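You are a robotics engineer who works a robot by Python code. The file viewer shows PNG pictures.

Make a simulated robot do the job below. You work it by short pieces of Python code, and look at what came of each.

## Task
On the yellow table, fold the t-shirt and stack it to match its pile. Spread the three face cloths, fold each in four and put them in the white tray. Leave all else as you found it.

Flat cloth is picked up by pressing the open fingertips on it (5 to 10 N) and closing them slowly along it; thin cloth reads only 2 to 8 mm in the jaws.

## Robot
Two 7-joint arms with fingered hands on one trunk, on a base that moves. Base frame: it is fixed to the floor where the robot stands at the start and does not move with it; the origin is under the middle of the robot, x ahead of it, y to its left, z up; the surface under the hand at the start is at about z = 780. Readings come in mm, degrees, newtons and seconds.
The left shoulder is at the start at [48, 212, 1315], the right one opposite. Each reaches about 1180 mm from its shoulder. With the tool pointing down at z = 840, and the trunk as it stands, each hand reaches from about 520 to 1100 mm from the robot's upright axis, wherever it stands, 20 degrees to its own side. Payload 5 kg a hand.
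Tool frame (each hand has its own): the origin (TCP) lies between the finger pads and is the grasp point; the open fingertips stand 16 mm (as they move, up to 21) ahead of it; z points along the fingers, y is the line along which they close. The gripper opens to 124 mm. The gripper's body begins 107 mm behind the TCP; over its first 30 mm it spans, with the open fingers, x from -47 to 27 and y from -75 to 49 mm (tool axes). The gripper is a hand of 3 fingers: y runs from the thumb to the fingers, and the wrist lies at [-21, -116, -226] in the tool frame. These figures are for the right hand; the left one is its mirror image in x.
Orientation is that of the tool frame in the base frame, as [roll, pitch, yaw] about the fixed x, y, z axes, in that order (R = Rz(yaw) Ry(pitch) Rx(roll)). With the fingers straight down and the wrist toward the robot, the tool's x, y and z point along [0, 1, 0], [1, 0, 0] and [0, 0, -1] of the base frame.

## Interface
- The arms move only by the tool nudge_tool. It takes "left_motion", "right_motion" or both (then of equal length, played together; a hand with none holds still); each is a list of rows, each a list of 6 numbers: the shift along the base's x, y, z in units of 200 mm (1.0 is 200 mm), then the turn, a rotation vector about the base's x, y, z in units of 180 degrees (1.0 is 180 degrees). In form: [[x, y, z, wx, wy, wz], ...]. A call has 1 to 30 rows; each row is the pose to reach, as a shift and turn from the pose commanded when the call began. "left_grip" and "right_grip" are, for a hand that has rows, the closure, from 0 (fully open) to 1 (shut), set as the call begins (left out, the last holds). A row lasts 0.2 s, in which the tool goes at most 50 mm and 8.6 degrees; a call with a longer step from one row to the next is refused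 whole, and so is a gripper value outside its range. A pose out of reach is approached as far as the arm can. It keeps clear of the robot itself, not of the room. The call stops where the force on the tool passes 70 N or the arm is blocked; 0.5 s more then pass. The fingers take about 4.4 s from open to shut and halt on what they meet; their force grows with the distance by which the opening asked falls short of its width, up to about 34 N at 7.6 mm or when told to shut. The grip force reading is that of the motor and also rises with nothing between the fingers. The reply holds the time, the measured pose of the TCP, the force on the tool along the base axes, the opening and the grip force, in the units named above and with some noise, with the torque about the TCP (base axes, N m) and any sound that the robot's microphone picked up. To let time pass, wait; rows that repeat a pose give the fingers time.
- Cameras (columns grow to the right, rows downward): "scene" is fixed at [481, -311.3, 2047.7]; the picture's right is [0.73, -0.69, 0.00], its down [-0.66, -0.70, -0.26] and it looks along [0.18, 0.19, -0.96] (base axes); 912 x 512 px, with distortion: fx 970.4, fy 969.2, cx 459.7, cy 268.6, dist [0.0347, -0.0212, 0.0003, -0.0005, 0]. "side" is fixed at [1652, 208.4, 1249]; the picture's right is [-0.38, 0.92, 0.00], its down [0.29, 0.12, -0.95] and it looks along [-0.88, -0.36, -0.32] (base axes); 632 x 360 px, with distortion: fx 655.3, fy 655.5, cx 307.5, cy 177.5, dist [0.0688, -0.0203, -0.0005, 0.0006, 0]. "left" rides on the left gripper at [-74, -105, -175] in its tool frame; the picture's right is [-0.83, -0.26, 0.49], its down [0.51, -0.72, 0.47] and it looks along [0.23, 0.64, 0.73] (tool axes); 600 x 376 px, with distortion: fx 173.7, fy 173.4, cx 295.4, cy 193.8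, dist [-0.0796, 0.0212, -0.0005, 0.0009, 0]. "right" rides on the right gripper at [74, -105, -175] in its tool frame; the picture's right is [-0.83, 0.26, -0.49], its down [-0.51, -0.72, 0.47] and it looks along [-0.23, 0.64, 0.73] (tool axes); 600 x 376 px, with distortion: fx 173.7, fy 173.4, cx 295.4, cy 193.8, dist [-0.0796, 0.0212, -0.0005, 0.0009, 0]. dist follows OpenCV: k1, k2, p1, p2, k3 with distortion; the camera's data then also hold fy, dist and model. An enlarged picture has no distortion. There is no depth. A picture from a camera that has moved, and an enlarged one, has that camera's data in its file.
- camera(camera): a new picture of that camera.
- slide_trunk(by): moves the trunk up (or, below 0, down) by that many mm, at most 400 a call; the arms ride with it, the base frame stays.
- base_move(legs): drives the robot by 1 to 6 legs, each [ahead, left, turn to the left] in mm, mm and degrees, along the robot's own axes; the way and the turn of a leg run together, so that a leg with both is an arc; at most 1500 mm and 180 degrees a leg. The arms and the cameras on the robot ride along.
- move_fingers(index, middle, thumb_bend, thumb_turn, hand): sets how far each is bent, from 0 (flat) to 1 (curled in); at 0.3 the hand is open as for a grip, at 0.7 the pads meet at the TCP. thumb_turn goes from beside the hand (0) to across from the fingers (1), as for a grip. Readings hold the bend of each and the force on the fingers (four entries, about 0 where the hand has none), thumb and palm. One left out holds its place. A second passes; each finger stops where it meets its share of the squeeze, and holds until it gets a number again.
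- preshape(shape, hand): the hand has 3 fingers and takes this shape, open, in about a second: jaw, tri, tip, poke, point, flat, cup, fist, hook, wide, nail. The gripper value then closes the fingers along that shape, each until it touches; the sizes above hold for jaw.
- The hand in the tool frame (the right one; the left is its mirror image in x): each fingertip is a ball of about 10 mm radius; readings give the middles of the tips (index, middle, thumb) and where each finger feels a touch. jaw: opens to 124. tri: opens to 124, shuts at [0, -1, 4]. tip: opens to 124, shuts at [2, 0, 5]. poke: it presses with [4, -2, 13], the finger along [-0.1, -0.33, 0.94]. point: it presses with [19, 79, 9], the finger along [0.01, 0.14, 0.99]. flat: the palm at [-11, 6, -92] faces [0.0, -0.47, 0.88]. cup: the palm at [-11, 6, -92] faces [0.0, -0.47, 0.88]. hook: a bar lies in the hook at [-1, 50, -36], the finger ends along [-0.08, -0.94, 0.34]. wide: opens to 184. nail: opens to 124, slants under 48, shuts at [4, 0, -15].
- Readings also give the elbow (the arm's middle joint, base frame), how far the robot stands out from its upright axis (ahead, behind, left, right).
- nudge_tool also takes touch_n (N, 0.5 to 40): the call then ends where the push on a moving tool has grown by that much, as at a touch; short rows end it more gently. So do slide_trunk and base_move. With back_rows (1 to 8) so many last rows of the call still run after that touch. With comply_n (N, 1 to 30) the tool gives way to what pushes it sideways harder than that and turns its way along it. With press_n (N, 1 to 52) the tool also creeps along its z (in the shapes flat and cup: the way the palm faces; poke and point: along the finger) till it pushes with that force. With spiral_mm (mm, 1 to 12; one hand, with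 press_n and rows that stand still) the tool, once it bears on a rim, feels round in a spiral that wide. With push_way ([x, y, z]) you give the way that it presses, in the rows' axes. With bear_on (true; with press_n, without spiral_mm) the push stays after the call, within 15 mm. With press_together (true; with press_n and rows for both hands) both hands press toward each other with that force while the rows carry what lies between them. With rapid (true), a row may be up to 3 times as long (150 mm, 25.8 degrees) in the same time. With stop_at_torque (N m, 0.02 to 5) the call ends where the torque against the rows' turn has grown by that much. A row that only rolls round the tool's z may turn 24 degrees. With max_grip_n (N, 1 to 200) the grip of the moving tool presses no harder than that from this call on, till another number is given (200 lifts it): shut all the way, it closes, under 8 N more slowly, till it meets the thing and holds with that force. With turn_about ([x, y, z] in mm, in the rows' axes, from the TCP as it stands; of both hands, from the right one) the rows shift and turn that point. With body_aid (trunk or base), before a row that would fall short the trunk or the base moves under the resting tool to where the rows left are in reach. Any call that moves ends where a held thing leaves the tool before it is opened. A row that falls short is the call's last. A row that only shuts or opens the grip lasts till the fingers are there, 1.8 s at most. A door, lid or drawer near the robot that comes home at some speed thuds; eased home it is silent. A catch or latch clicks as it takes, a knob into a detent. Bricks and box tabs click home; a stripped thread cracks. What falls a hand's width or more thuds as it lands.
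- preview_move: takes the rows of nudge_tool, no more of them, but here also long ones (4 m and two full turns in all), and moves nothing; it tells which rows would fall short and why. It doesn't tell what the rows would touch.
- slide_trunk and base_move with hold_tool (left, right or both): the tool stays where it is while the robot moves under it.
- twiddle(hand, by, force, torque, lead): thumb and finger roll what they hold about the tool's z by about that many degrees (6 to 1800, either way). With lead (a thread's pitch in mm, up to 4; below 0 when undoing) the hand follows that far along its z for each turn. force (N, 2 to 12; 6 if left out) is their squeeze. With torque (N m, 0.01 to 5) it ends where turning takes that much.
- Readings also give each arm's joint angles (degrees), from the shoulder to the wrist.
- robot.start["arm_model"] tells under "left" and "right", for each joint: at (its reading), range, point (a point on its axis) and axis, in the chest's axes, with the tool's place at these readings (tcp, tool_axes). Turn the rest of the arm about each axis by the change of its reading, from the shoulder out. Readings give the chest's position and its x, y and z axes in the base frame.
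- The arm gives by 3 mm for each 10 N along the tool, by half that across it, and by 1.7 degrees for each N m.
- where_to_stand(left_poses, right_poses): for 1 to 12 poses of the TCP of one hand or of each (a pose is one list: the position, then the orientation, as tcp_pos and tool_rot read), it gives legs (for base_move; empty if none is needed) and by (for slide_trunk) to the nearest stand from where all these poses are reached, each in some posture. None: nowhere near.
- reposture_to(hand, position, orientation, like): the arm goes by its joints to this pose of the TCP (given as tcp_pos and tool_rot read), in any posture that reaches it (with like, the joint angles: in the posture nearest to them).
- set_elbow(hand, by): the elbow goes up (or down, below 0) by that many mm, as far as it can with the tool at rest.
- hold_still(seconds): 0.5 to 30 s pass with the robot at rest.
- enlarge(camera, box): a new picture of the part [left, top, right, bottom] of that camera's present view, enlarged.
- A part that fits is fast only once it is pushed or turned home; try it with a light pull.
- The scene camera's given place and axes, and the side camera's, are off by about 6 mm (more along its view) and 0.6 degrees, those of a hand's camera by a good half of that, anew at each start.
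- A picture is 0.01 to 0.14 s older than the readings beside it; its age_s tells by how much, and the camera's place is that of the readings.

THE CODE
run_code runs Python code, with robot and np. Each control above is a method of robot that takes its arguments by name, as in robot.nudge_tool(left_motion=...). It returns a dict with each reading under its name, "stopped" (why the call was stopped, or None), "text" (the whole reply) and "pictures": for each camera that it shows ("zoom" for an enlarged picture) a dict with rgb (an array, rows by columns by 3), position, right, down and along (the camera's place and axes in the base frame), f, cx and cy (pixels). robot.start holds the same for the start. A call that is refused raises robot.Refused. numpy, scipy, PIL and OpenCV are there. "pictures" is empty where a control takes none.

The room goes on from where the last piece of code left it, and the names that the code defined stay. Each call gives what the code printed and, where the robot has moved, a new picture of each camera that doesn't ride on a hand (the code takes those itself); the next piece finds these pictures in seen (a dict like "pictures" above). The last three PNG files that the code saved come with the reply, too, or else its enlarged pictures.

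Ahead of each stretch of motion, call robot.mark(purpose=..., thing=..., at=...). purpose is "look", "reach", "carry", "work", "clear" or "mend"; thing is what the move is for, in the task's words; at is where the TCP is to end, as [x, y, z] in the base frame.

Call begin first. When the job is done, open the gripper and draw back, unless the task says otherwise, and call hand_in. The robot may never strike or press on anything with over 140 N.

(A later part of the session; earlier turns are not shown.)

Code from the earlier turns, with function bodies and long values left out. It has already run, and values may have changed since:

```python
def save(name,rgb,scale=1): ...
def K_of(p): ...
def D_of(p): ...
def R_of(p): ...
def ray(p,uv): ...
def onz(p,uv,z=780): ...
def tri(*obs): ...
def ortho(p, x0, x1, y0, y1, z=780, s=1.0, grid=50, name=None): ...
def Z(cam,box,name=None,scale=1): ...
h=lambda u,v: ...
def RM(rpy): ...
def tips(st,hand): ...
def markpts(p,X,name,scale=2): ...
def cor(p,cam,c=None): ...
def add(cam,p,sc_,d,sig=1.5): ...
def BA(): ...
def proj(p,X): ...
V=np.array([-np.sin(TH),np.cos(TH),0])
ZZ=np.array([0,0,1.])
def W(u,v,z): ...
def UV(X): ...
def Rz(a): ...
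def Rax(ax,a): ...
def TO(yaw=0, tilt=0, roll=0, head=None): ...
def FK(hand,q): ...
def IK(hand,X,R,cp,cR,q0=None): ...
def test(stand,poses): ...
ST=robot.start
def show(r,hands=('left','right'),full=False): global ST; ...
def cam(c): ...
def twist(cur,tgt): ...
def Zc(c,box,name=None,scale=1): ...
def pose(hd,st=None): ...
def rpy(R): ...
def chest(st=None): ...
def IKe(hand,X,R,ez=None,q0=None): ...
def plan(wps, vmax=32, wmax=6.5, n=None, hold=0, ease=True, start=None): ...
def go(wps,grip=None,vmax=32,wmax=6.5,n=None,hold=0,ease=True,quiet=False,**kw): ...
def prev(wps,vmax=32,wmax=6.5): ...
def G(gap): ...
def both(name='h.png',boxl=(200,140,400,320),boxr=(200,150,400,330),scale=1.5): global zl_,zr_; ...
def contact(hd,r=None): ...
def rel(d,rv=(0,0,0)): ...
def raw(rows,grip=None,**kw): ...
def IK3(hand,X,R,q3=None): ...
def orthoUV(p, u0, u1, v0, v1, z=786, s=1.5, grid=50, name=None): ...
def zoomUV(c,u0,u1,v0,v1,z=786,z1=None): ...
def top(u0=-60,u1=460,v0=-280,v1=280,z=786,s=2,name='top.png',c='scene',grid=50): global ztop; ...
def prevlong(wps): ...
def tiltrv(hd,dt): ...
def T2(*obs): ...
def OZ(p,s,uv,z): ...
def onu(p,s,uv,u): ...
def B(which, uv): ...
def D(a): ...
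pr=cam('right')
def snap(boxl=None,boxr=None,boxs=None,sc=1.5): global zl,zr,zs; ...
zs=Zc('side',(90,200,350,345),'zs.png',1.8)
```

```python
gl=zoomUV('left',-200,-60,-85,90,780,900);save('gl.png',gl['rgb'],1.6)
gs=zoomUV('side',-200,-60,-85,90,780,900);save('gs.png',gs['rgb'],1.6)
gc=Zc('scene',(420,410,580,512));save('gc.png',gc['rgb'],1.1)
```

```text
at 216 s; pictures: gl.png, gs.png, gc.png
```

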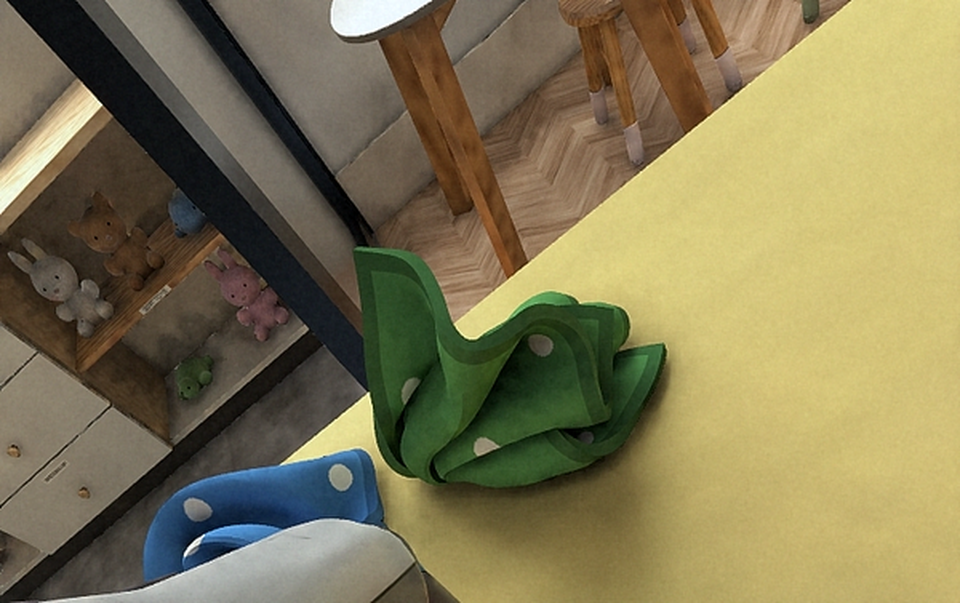

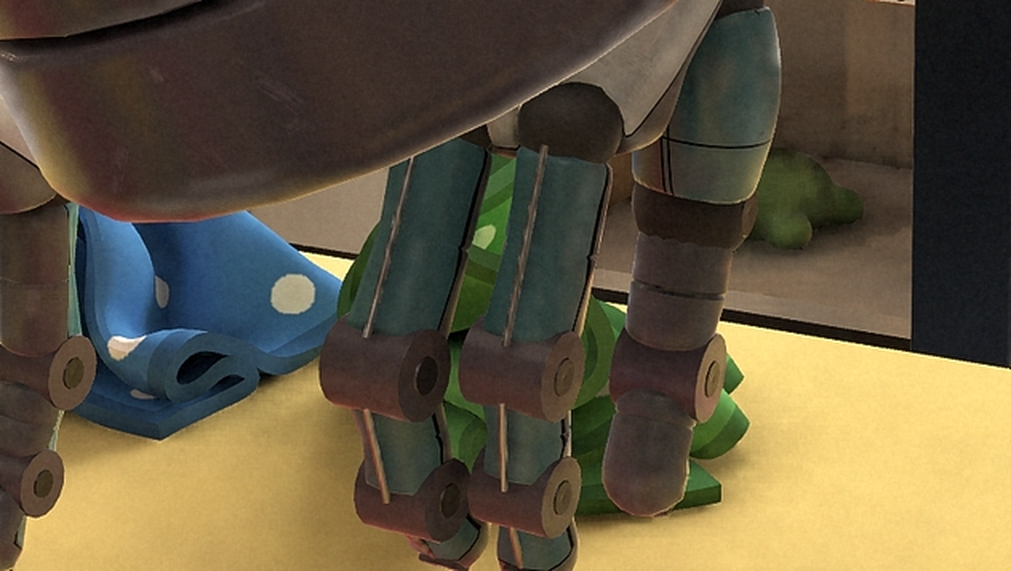

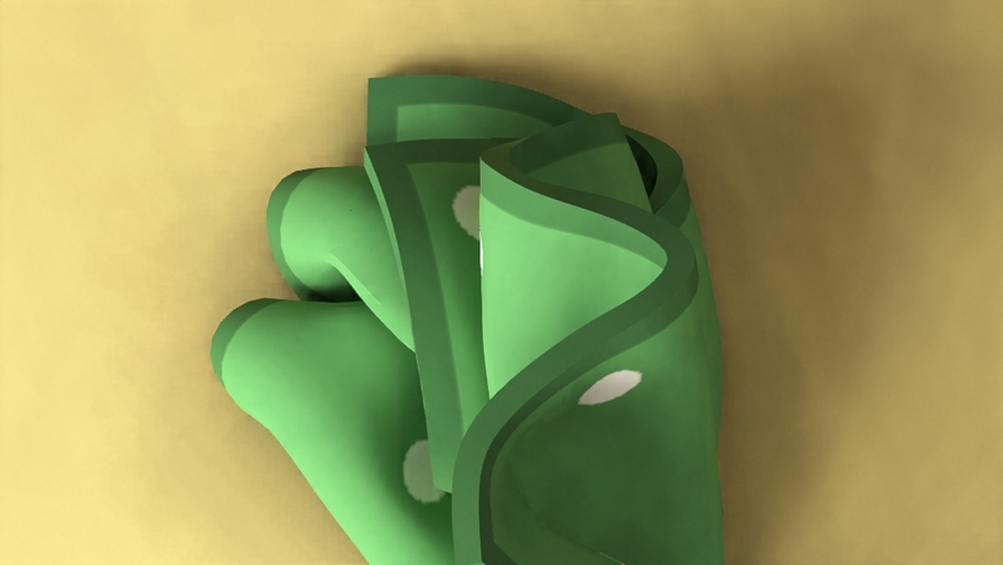

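```python
print('C1',T2((gl,1.6,(356,247)),(gs,1.6,(512,130))))
print('C2',T2((gl,1.6,(615,308)),(gc,1.1,(366,148))))
print('fold',T2((gl,1.6,(606,420)),(gc,1.1,(614,114))))
print('C3',T2((gl,1.6,(665,344)),(gc,1.1,(369,78))))
print('hemvalley',T2((gl,1.6,(465,345)),(gc,1.1,(680,265))))
for X,R in [(W(172,-56,800),TO(0,-5)),(W(172,40,920),TO(0,10)),(W(172,127,826),TO(0,30))]:
    IK3('left',X,R);IK3('left',X,R,-40)
IK3('right',W(0,170,930),TO(85,0))
IK3('left',W(-130,-20,880),TO(-90,0))
wp={'left':[(W(135,-60,850),TO(-62,-8)),(W(172,-57,832),TO(0,-5))],'right':[(W(70,162,905),TO(87,4)),(W(-10,165,935),TO(85,0))]}
rows=plan(wp,24,6.5);print(len(rows['left']),robot.preview_move(left_motion=rows['left'],right_motion=rows['right'])['text'])
```

```text
C1 (array([-179.,  -25.,  876.]), [6.6, 6.6])
C2 (array([-128.,   64.,  810.]), [0.2, 0.2])
fold (array([-79.,  34., 800.]), [1.4, 1.4])
C3 (array([-116.,   78.,  785.]), [0.1, 0.1])
hemvalley (array([-95.,  -2., 862.]), [0.2, 0.2])
left  err 0.0 q [ 79.  25. -77.  80.  36. -66.  60.] elbow [ 522.  331. 1093.] bulge [ 331.  162. 1059.] wrist [ 193.   40. 1035.]
left  err 0.0 q [ 58.  13. -40.  80.  15. -77.  36.] elbow [434. 405. 963.] bulge [ 294.  193. 1005.] wrist [ 193.   40. 1035.]
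left  err 0.0 q [ 78.  36. -77. 111.  20. -79.  74.] elbow [ 601.  367. 1112.] bulge [ 365.  266. 1118.] wrist [ 193.  193. 1122.]
left  err 0.0 q [ 50.  20. -40. 111.   4. -86.  43.] elbow [490. 464. 935.] bulge [ 318.  307. 1043.] wrist [ 193.  193. 1122.]
left  err 0.0 q [ 55.  38. -77. 118. -23. -76.  85.] elbow [612. 480. 995.] bulge [369. 399. 977.] wrist [193. 340. 963.]
left  err 0.0 q [ 25.  21. -40. 118. -29. -61.  53.] elbow [497. 648. 865.] bulge [321. 469. 922.] wrist [193. 340. 963.]
right err 0.0 q [ 66.  52. -55. 111.  88. -67. -38.] elbow [-434.  466. 1112.] bulge [-250.  288. 1137.] wrist [-117.  159. 1155.]
left  err 0.0 q [ 88.  -2. -77.  49.  92. -59. -49.] elbow [ 297.  271. 1150.] bulge [ 117.   90. 1124.] wrist [ -14.  -41. 1105.]
16 every row is in reach
left fingertips at the last pose, as now bent (base frame): [[854.0, -398.0, 825.0], [877.0, -399.0, 825.0], [866.0, -342.0, 832.0]]
right fingertips at the last pose, as now bent (base frame): [[735.0, -131.0, 931.0], [730.0, -155.0, 931.0], [669.0, -128.0, 932.0]]
at 216 s; pictures: scene, side
```

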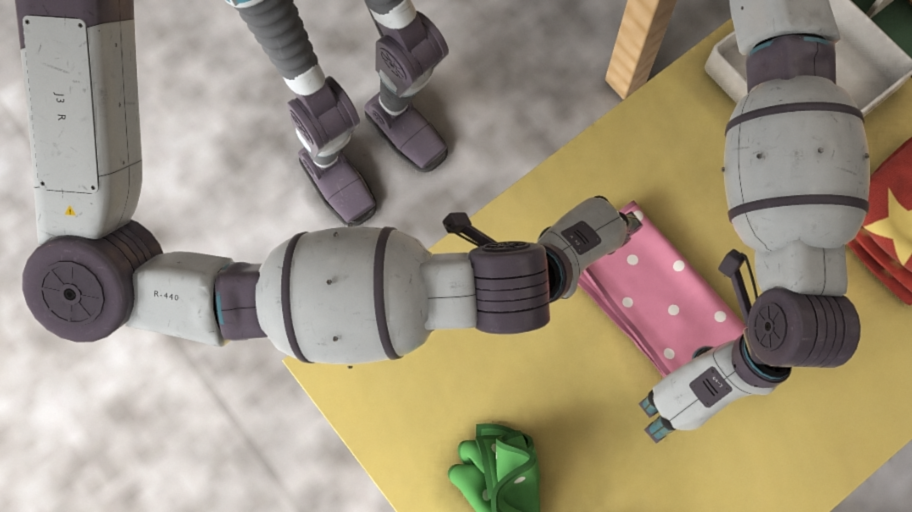

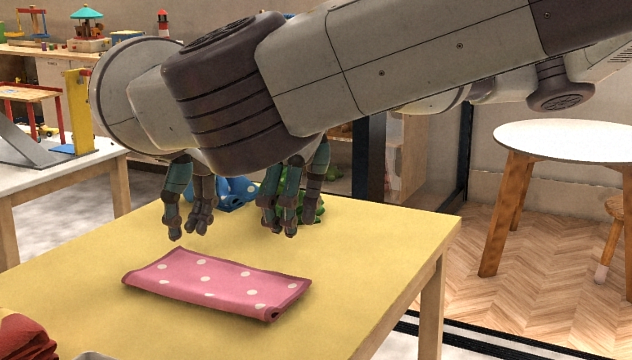

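```python
pr2=cam('right')
save('a.png',pr['rgb'],2);save('b.png',pr2['rgb'],2)
print(UV(pr['position']),UV(pr2['position']))
```

```text
[  -0.3  154.6 1268.1] [  -1.8  233.1 1049.2]
at 216 s; pictures: a.png, b.png
```

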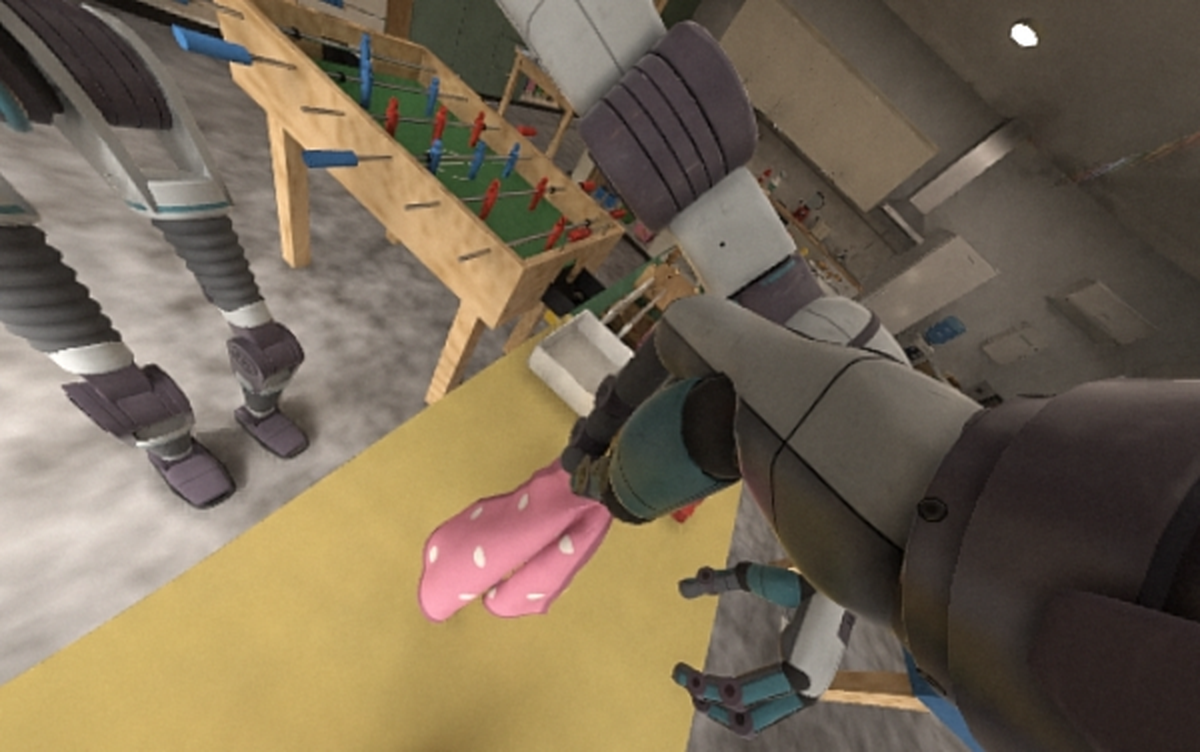

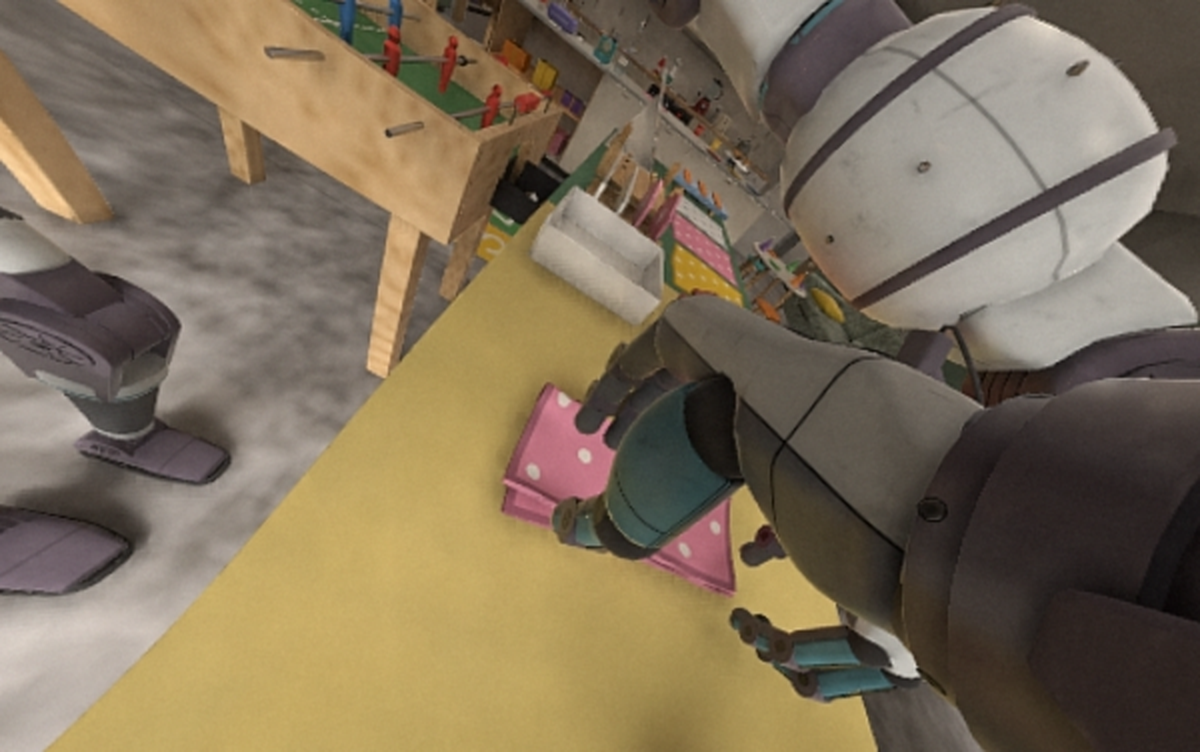

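```python
print('corner top',T2((pr,2,(526,262)),(pr2,2,(481,140))))
print('rod end',T2((pr,2,(460,259)),(pr2,2,(388,133))))
print('rod2 end',T2((pr,2,(406,207)),(pr2,2,(267,52))))
for z in (780,810): print('handle',OZ(pr,2,(305,158),z),OZ(pr,2,(175,33),z))
```

```text
corner top (array([670., 453., 812.]), [4.9, 4.9])
rod end (array([551., 540., 783.]), [0.6, 0.6])
rod2 end (array([557., 716., 779.]), [0.5, 0.5])
handle [451. 884. 780.] [ 453. 1231.  780.]
handle [423. 839. 810.] [ 425. 1164.  810.]
at 216 s; pictures: none, as the robot has not moved
```

```python
robot.mark(purpose='reach',thing='pink face cloth: far end for the second fold',at=W(170,-56,803).tolist())
wp={'left':[(W(132,-60,848),TO(-60,-8)),(W(166,-57,838),TO(-14,-6)),(W(170,-56,809),TO(0,-5))],
    'right':[(W(70,162,903),TO(87,4)),(W(5,165,922),TO(85,0)),(W(-10,165,925),TO(85,0))]}
r=go(wp,grip={'left':G(53)},vmax=24,wmax=6.5,hold=1)
print([UV(t).round(0) for t in tips(ST,'left')])
both(boxl=(230,150,430,330),boxr=(250,190,450,370))
zs=Zc('side',(90,200,350,345),'zs.png',1.8)
```

```text
t 219.5 stopped: None | base [893.0, 454.6, -94.4]
  left uvz [170.1 -56.  810. ] rot [-175.2, -0.1, -5.0] F [-0.5, -0.1, 0.0] gap 52.4 gF 0.0 ff [0.1, 0.0, 0.1, 0.0, 0.1, 0.0] elb [1248.9, -22.0, 1108.9] q [81.0, 25.6, -79.8, 80.9, 37.2, -66.0, 61.5]
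  right uvz [-10.2 165.2 926.2] rot [179.8, 0.1, 80.0] F [0.2, 0.0, -0.2] gap 43.2 gF 0.0 ff [0.1, 0.0, 0.0, 0.0, 0.1, 0.1] elb [308.2, 208.9, 1101.0] q [63.3, 51.5, -51.4, 110.1, 87.7, -69.0, -39.8]
[array([162., -91., 802.]), array([185., -91., 803.]), array([171., -19., 810.])]
at 220 s; pictures: scene, side, h.png, zs.png
```

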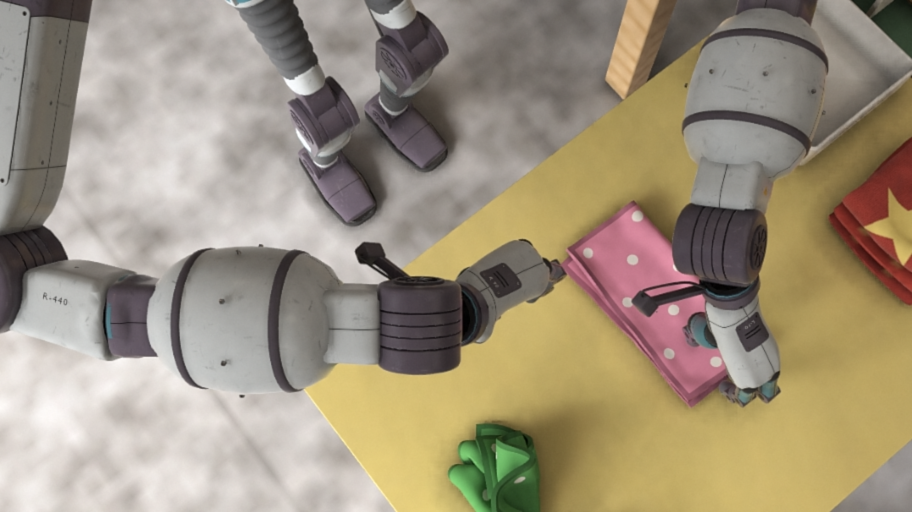

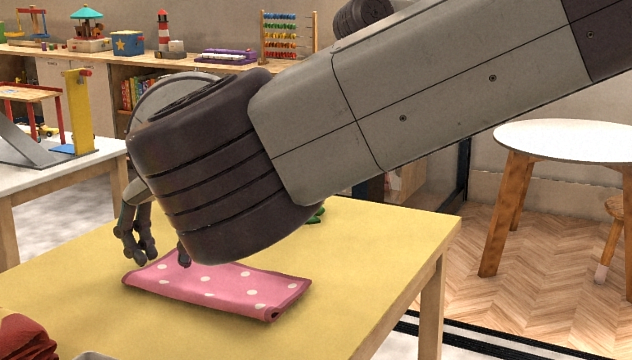

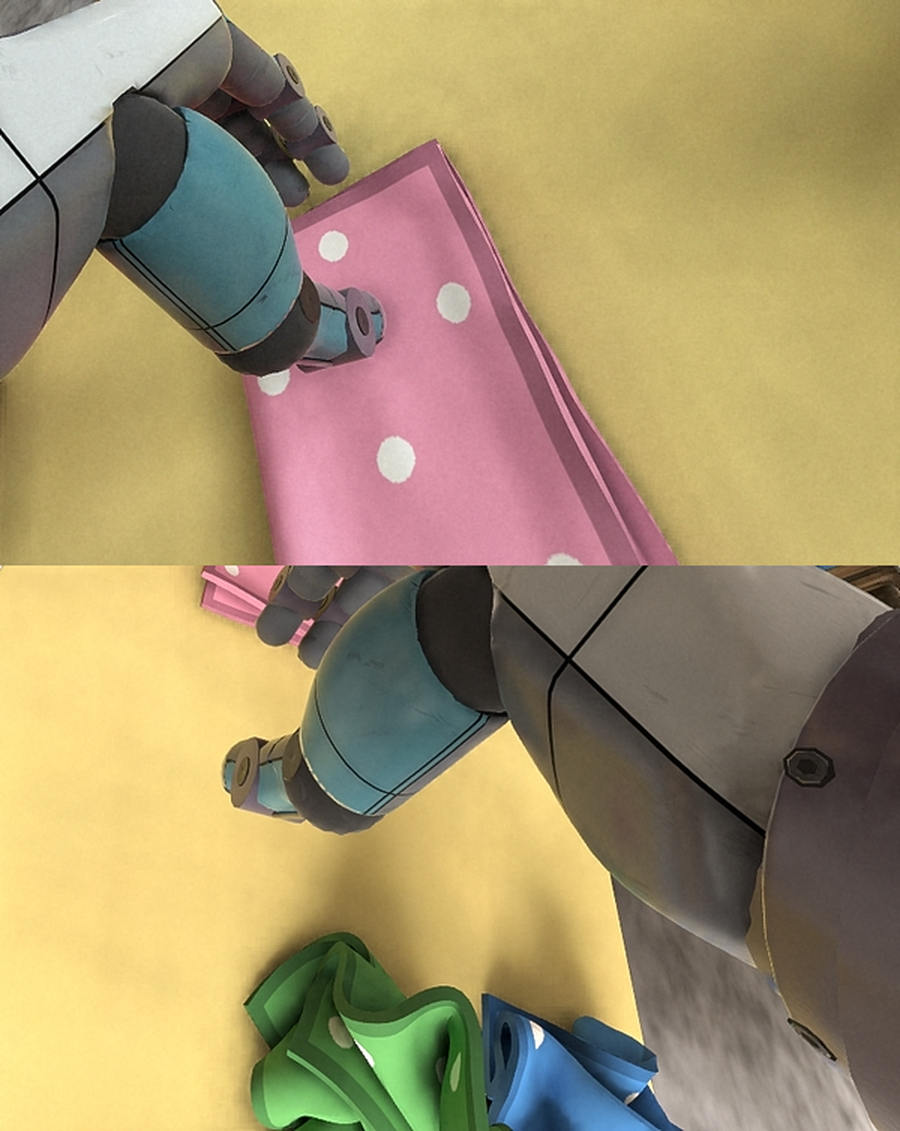

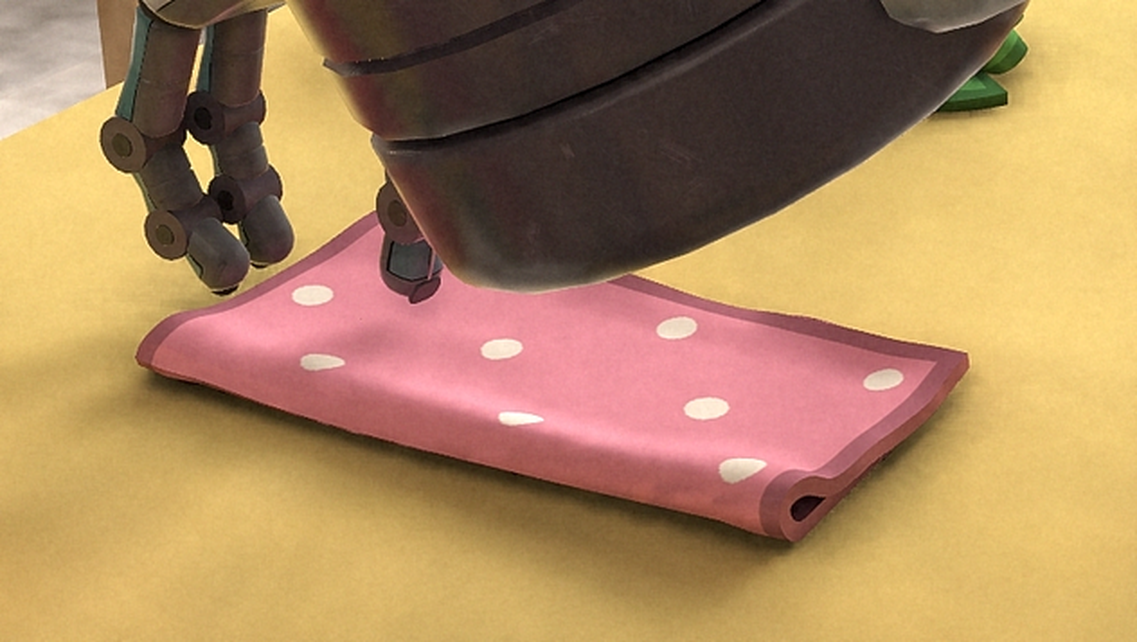

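```python
print('edge',OZ(*B('l',(380,168)),792),OZ(*B('l',(320,203)),792),OZ(*B('l',(436,140)),797))
robot.mark(purpose='work',thing='pink face cloth: pinch up the far end',at=W(170,-57,798).tolist())
r=raw({'left':[rel(-1*V-5*ZZ),rel(-2*V-8*ZZ),rel(-2*V-8*ZZ),rel(-2*V-8*ZZ),rel(-2*V-8*ZZ)]},press_n=7)
print(contact('left'),[UV(t).round(0) for t in tips(ST,'left')],r['left_finger forces'])
both(boxl=(230,150,430,330),boxr=(250,190,450,370))
```

```text
edge [142. -81. 792.] [177. -81. 792.] [112. -76. 797.]
t 220.7 stopped: None | base [893.0, 454.6, -94.4]
  left uvz [169.5 -58.2 800.5] rot [-175.7, 0.0, -5.1] F [-0.2, 1.4, 7.9] gap 53.2 gF 0.0 ff [7.0, 0.1, 0.0, 0.1, 0.0, 0.0] elb [1245.9, -20.0, 1102.9] q [80.2, 25.2, -79.7, 79.9, 36.2, -64.8, 61.4]
[ -0. -25.] [array([161., -92., 793.]), array([184., -93., 793.]), array([170., -20., 800.])] [7.0, 0.1, 0.0, 0.1, 0.0, 0.0]
at 221 s; pictures: scene, side, h.png
```

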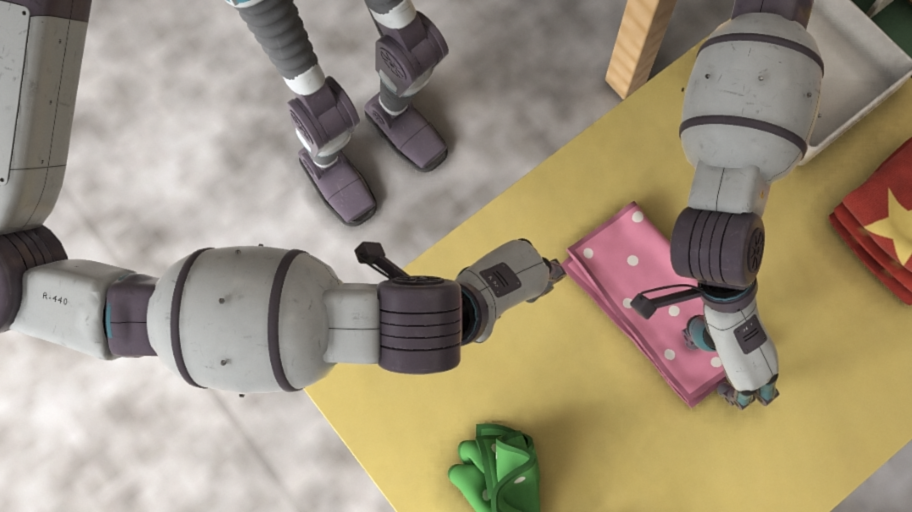

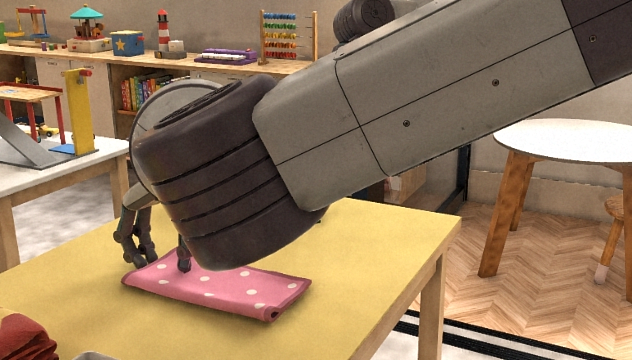

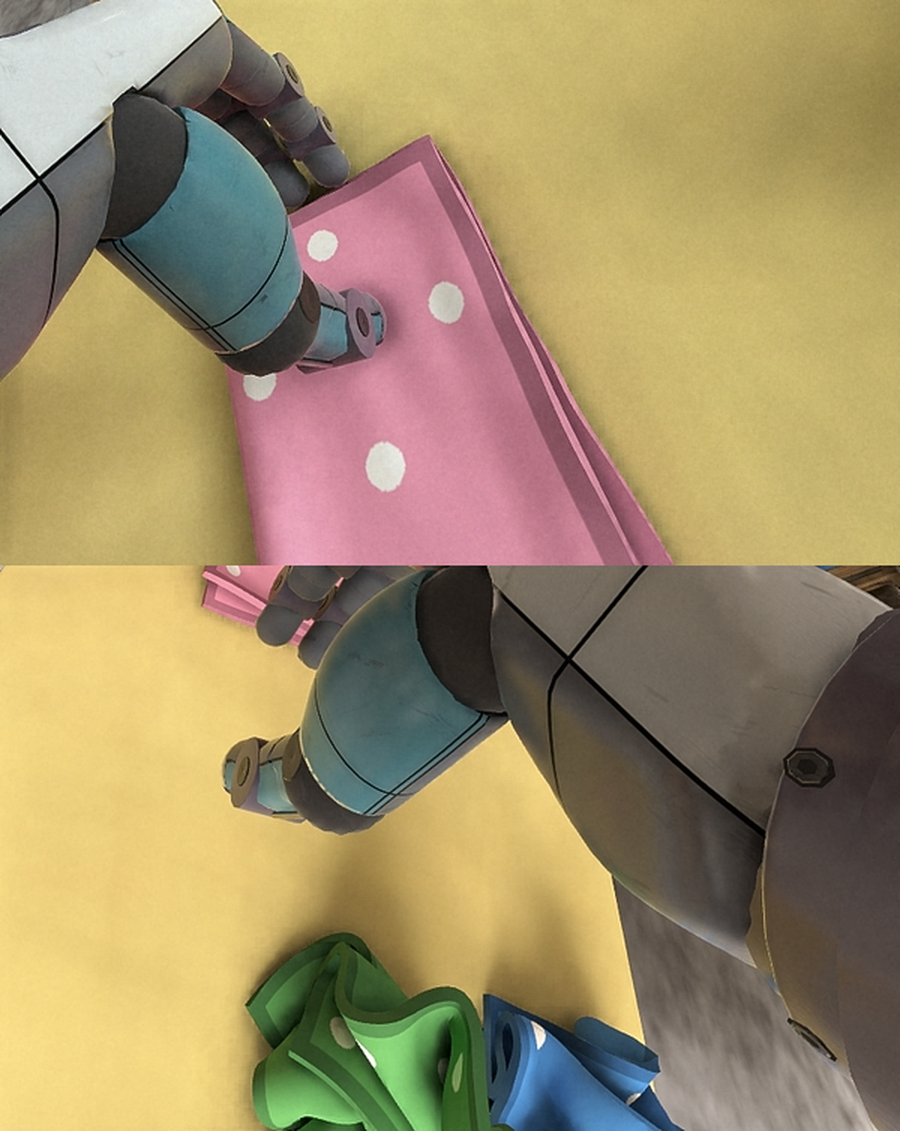

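```python
def closerows(hd,dirv,shift,dt=0,N=12,lag=1):
    rows=[]
    for k in range(1,N+1):
        f=np.clip((k-lag*0.5)/(N-2.5),0,1)
        rows.append(rel(dirv*shift*f,tiltrv(hd,dt*min(1,k/2))))
    return rows
r=raw({'left':closerows('left',V,24,1.8,12)},grip={'left':1},press_n=7)
print(contact('left'),[UV(t).round(0) for t in tips(ST,'left')],r['left_finger forces'])
both(boxl=(230,150,430,330),boxr=(200,130,360,260))
zs=Zc('side',(90,200,350,345),'zs.png',1.8)
```

```text
t 223.6 stopped: None | base [893.0, 454.7, -94.4]
  left uvz [169.7 -33.5 800.7] rot [-176.6, -0.2, -5.0] F [-0.6, 1.4, 6.0] gap 0.0 gF 34.2 ff [0.0, 0.0, 0.1, 0.0, 0.0, 0.0] elb [1262.0, -9.9, 1097.1] q [78.9, 27.1, -79.7, 85.1, 33.4, -66.8, 64.3]
[12. 16.] [array([162., -43., 794.]), array([188., -40., 796.]), array([171., -19., 798.])] [0.0, 0.0, 0.1, 0.0, 0.0, 0.0]
at 224 s; pictures: scene, side, h.png, zs.png
```

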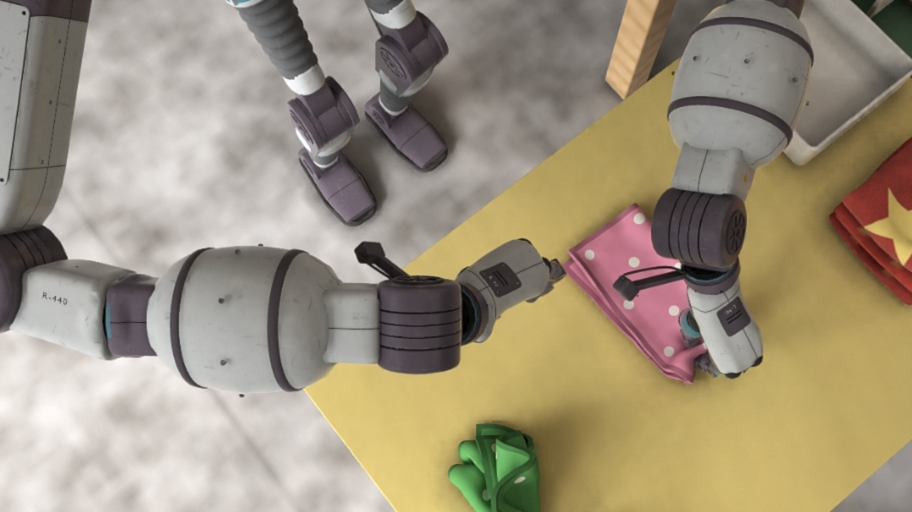

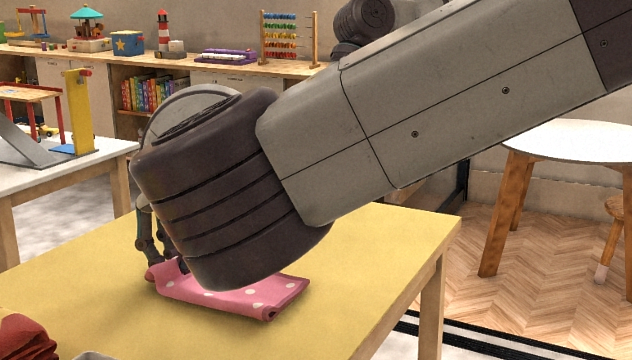

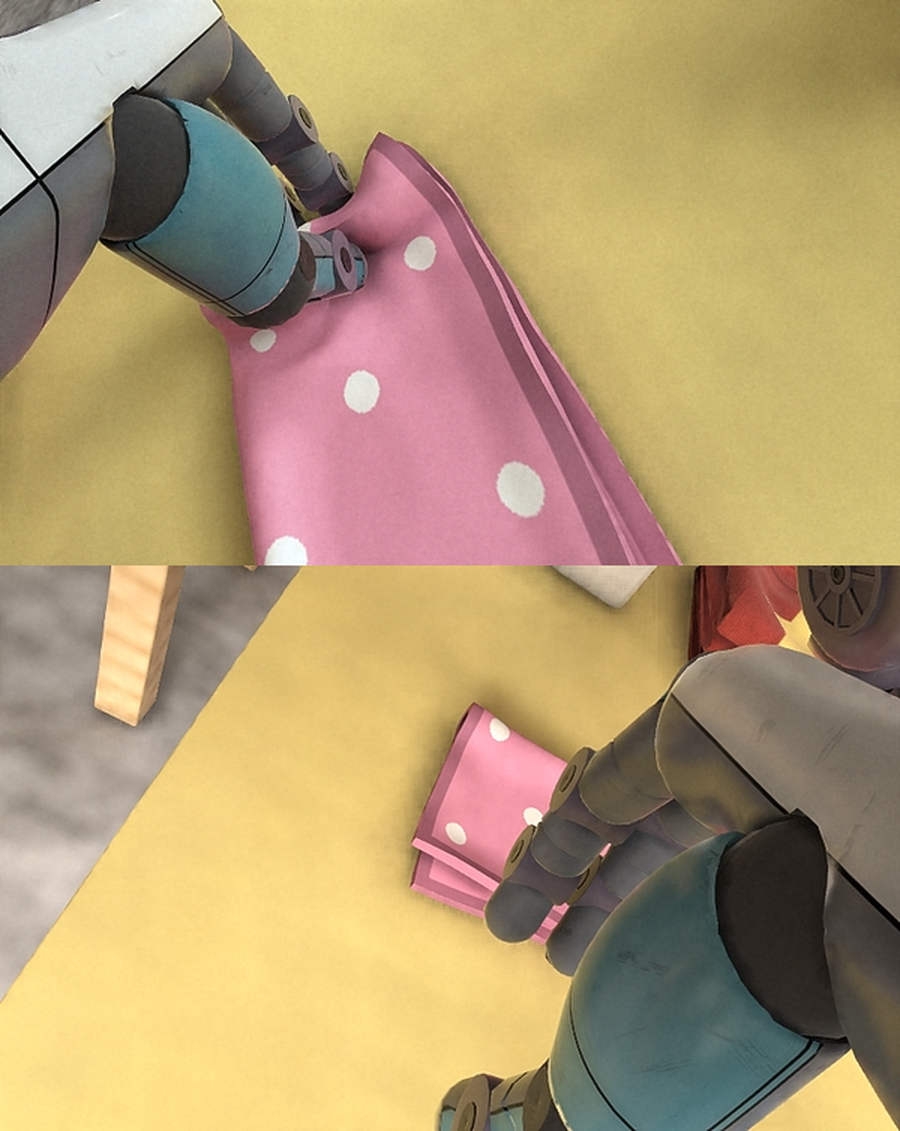

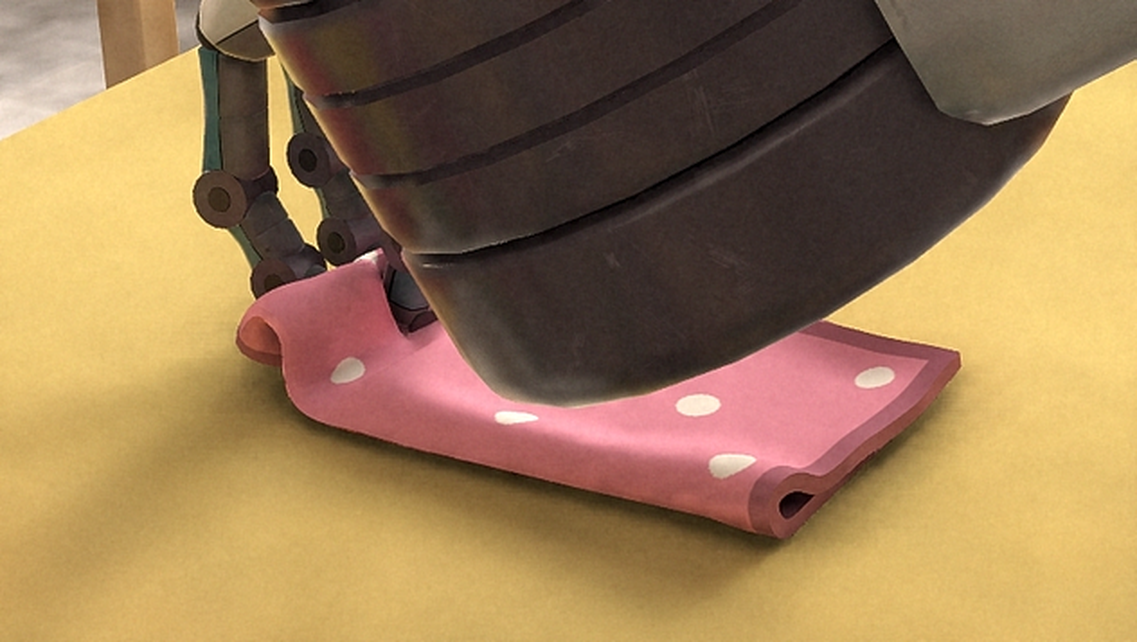

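```python
robot.mark(purpose='work',thing='pink face cloth: second fold',at=W(170,122,830).tolist())
r=go({'left':[(W(170,-12,832),TO(0,-3)),(W(170,24,864),TO(0,2)),(W(170,62,872),TO(0,10))]},vmax=14,wmax=5)
both(boxl=(230,150,430,330),boxr=(200,130,360,260))
zs=Zc('side',(90,200,350,345),'zs.png',1.8)
top(20,380,-160,240,792,2)
```

```text
t 226.2 stopped: None | base [893.0, 454.6, -94.4]
  left uvz [169.9  62.1 868.9] rot [169.7, 0.1, -4.9] F [-0.6, 0.0, -0.3] gap 0.0 gF 34.0 ff [0.1, 0.0, 0.1, 0.0, 0.1, 0.1] elb [1331.0, 25.9, 1095.1] q [75.9, 36.1, -81.0, 111.2, 14.9, -76.5, 78.8]
at 226 s; pictures: scene, side, h.png, zs.png, top.png
```

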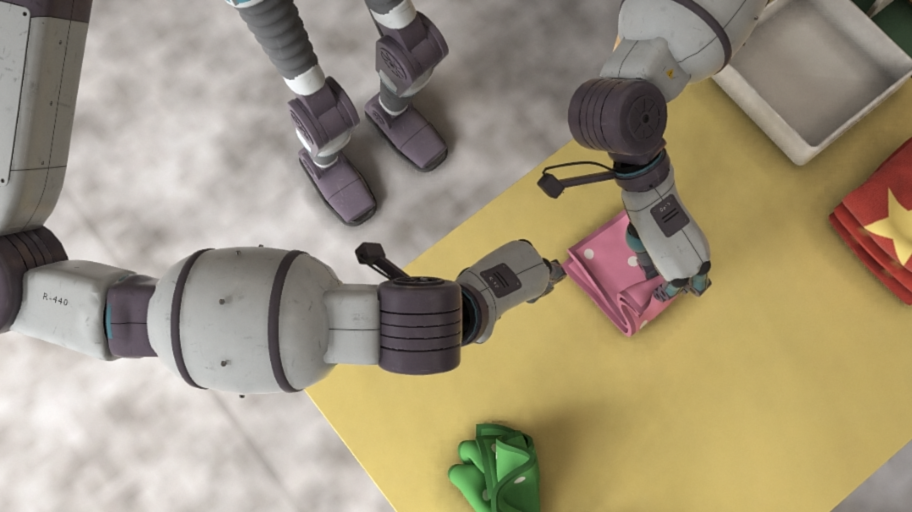

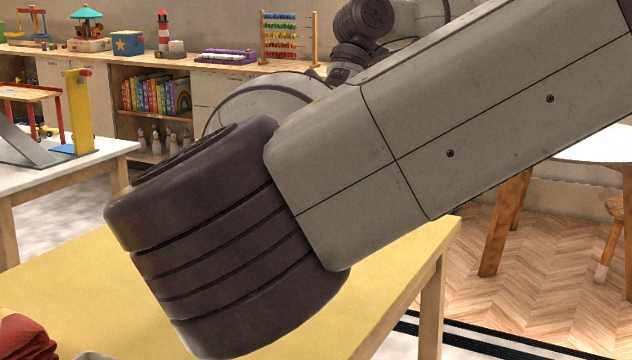

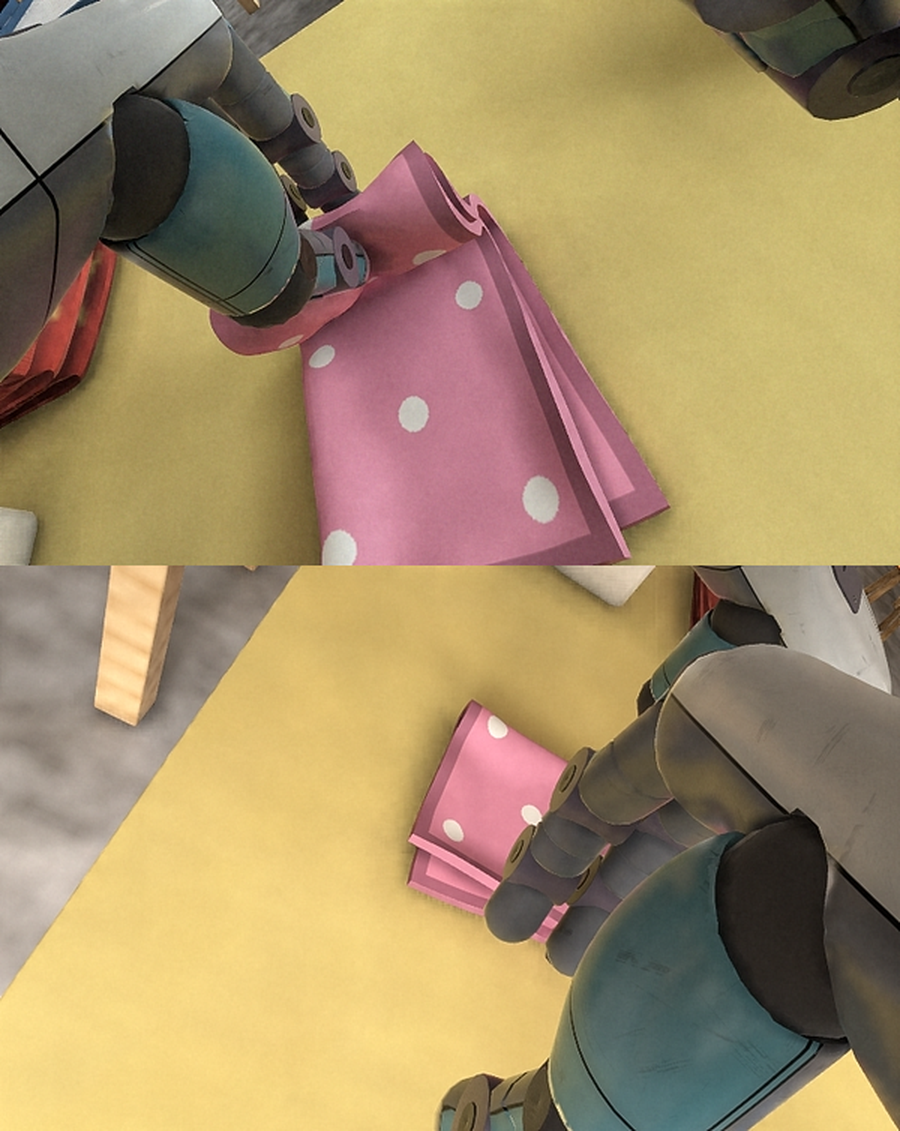

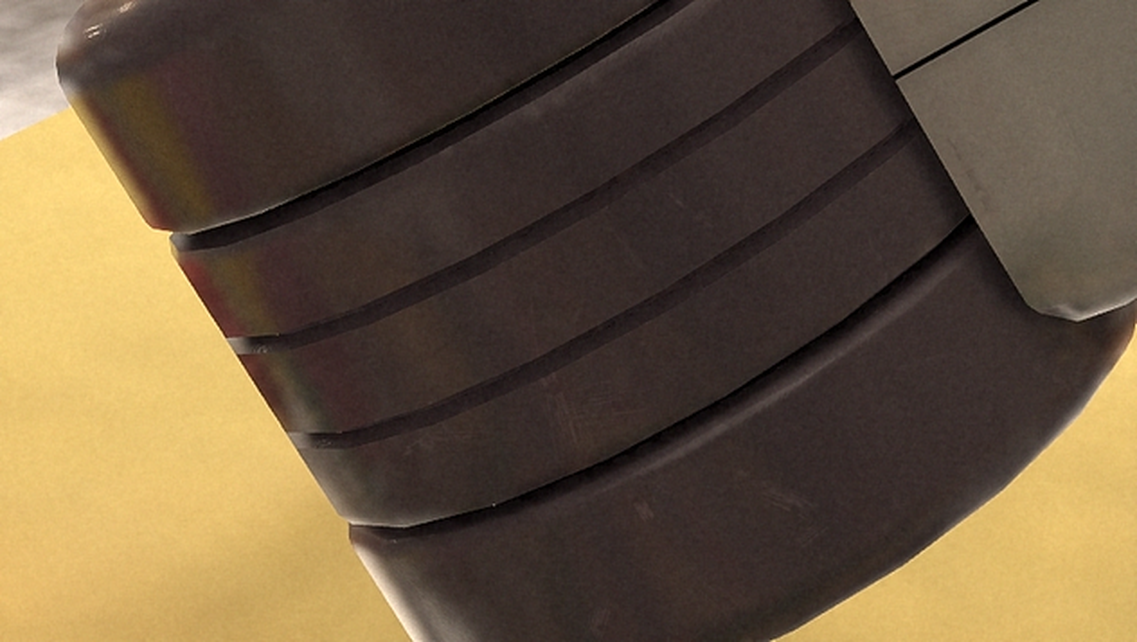

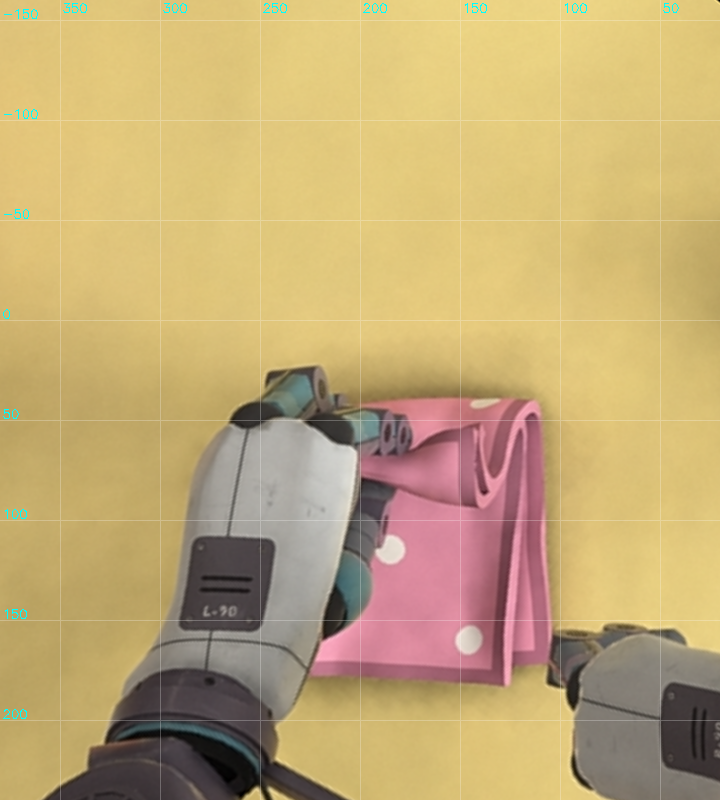

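```python
r=go({'left':[(W(170,98,860),TO(0,22)),(W(170,124,834),TO(0,34))]},vmax=14,wmax=5)
both(boxl=(230,150,430,330),boxr=(200,130,360,260))
top(20,380,-60,300,800,2)
```

```text
t 228.3 stopped: None | base [893.0, 454.6, -94.4]
  left uvz [169.9 123.1 834.5] rot [146.1, 0.1, -5.0] F [-0.5, 0.1, -0.6] gap 0.0 gF 34.1 ff [0.0, 0.0, 0.1, 0.1, 0.0, 0.0] elb [1351.0, 83.1, 1036.9] q [64.8, 38.3, -89.3, 117.4, -25.4, -79.3, 94.1]
at 228 s; pictures: scene, side, h.png, top.png
```

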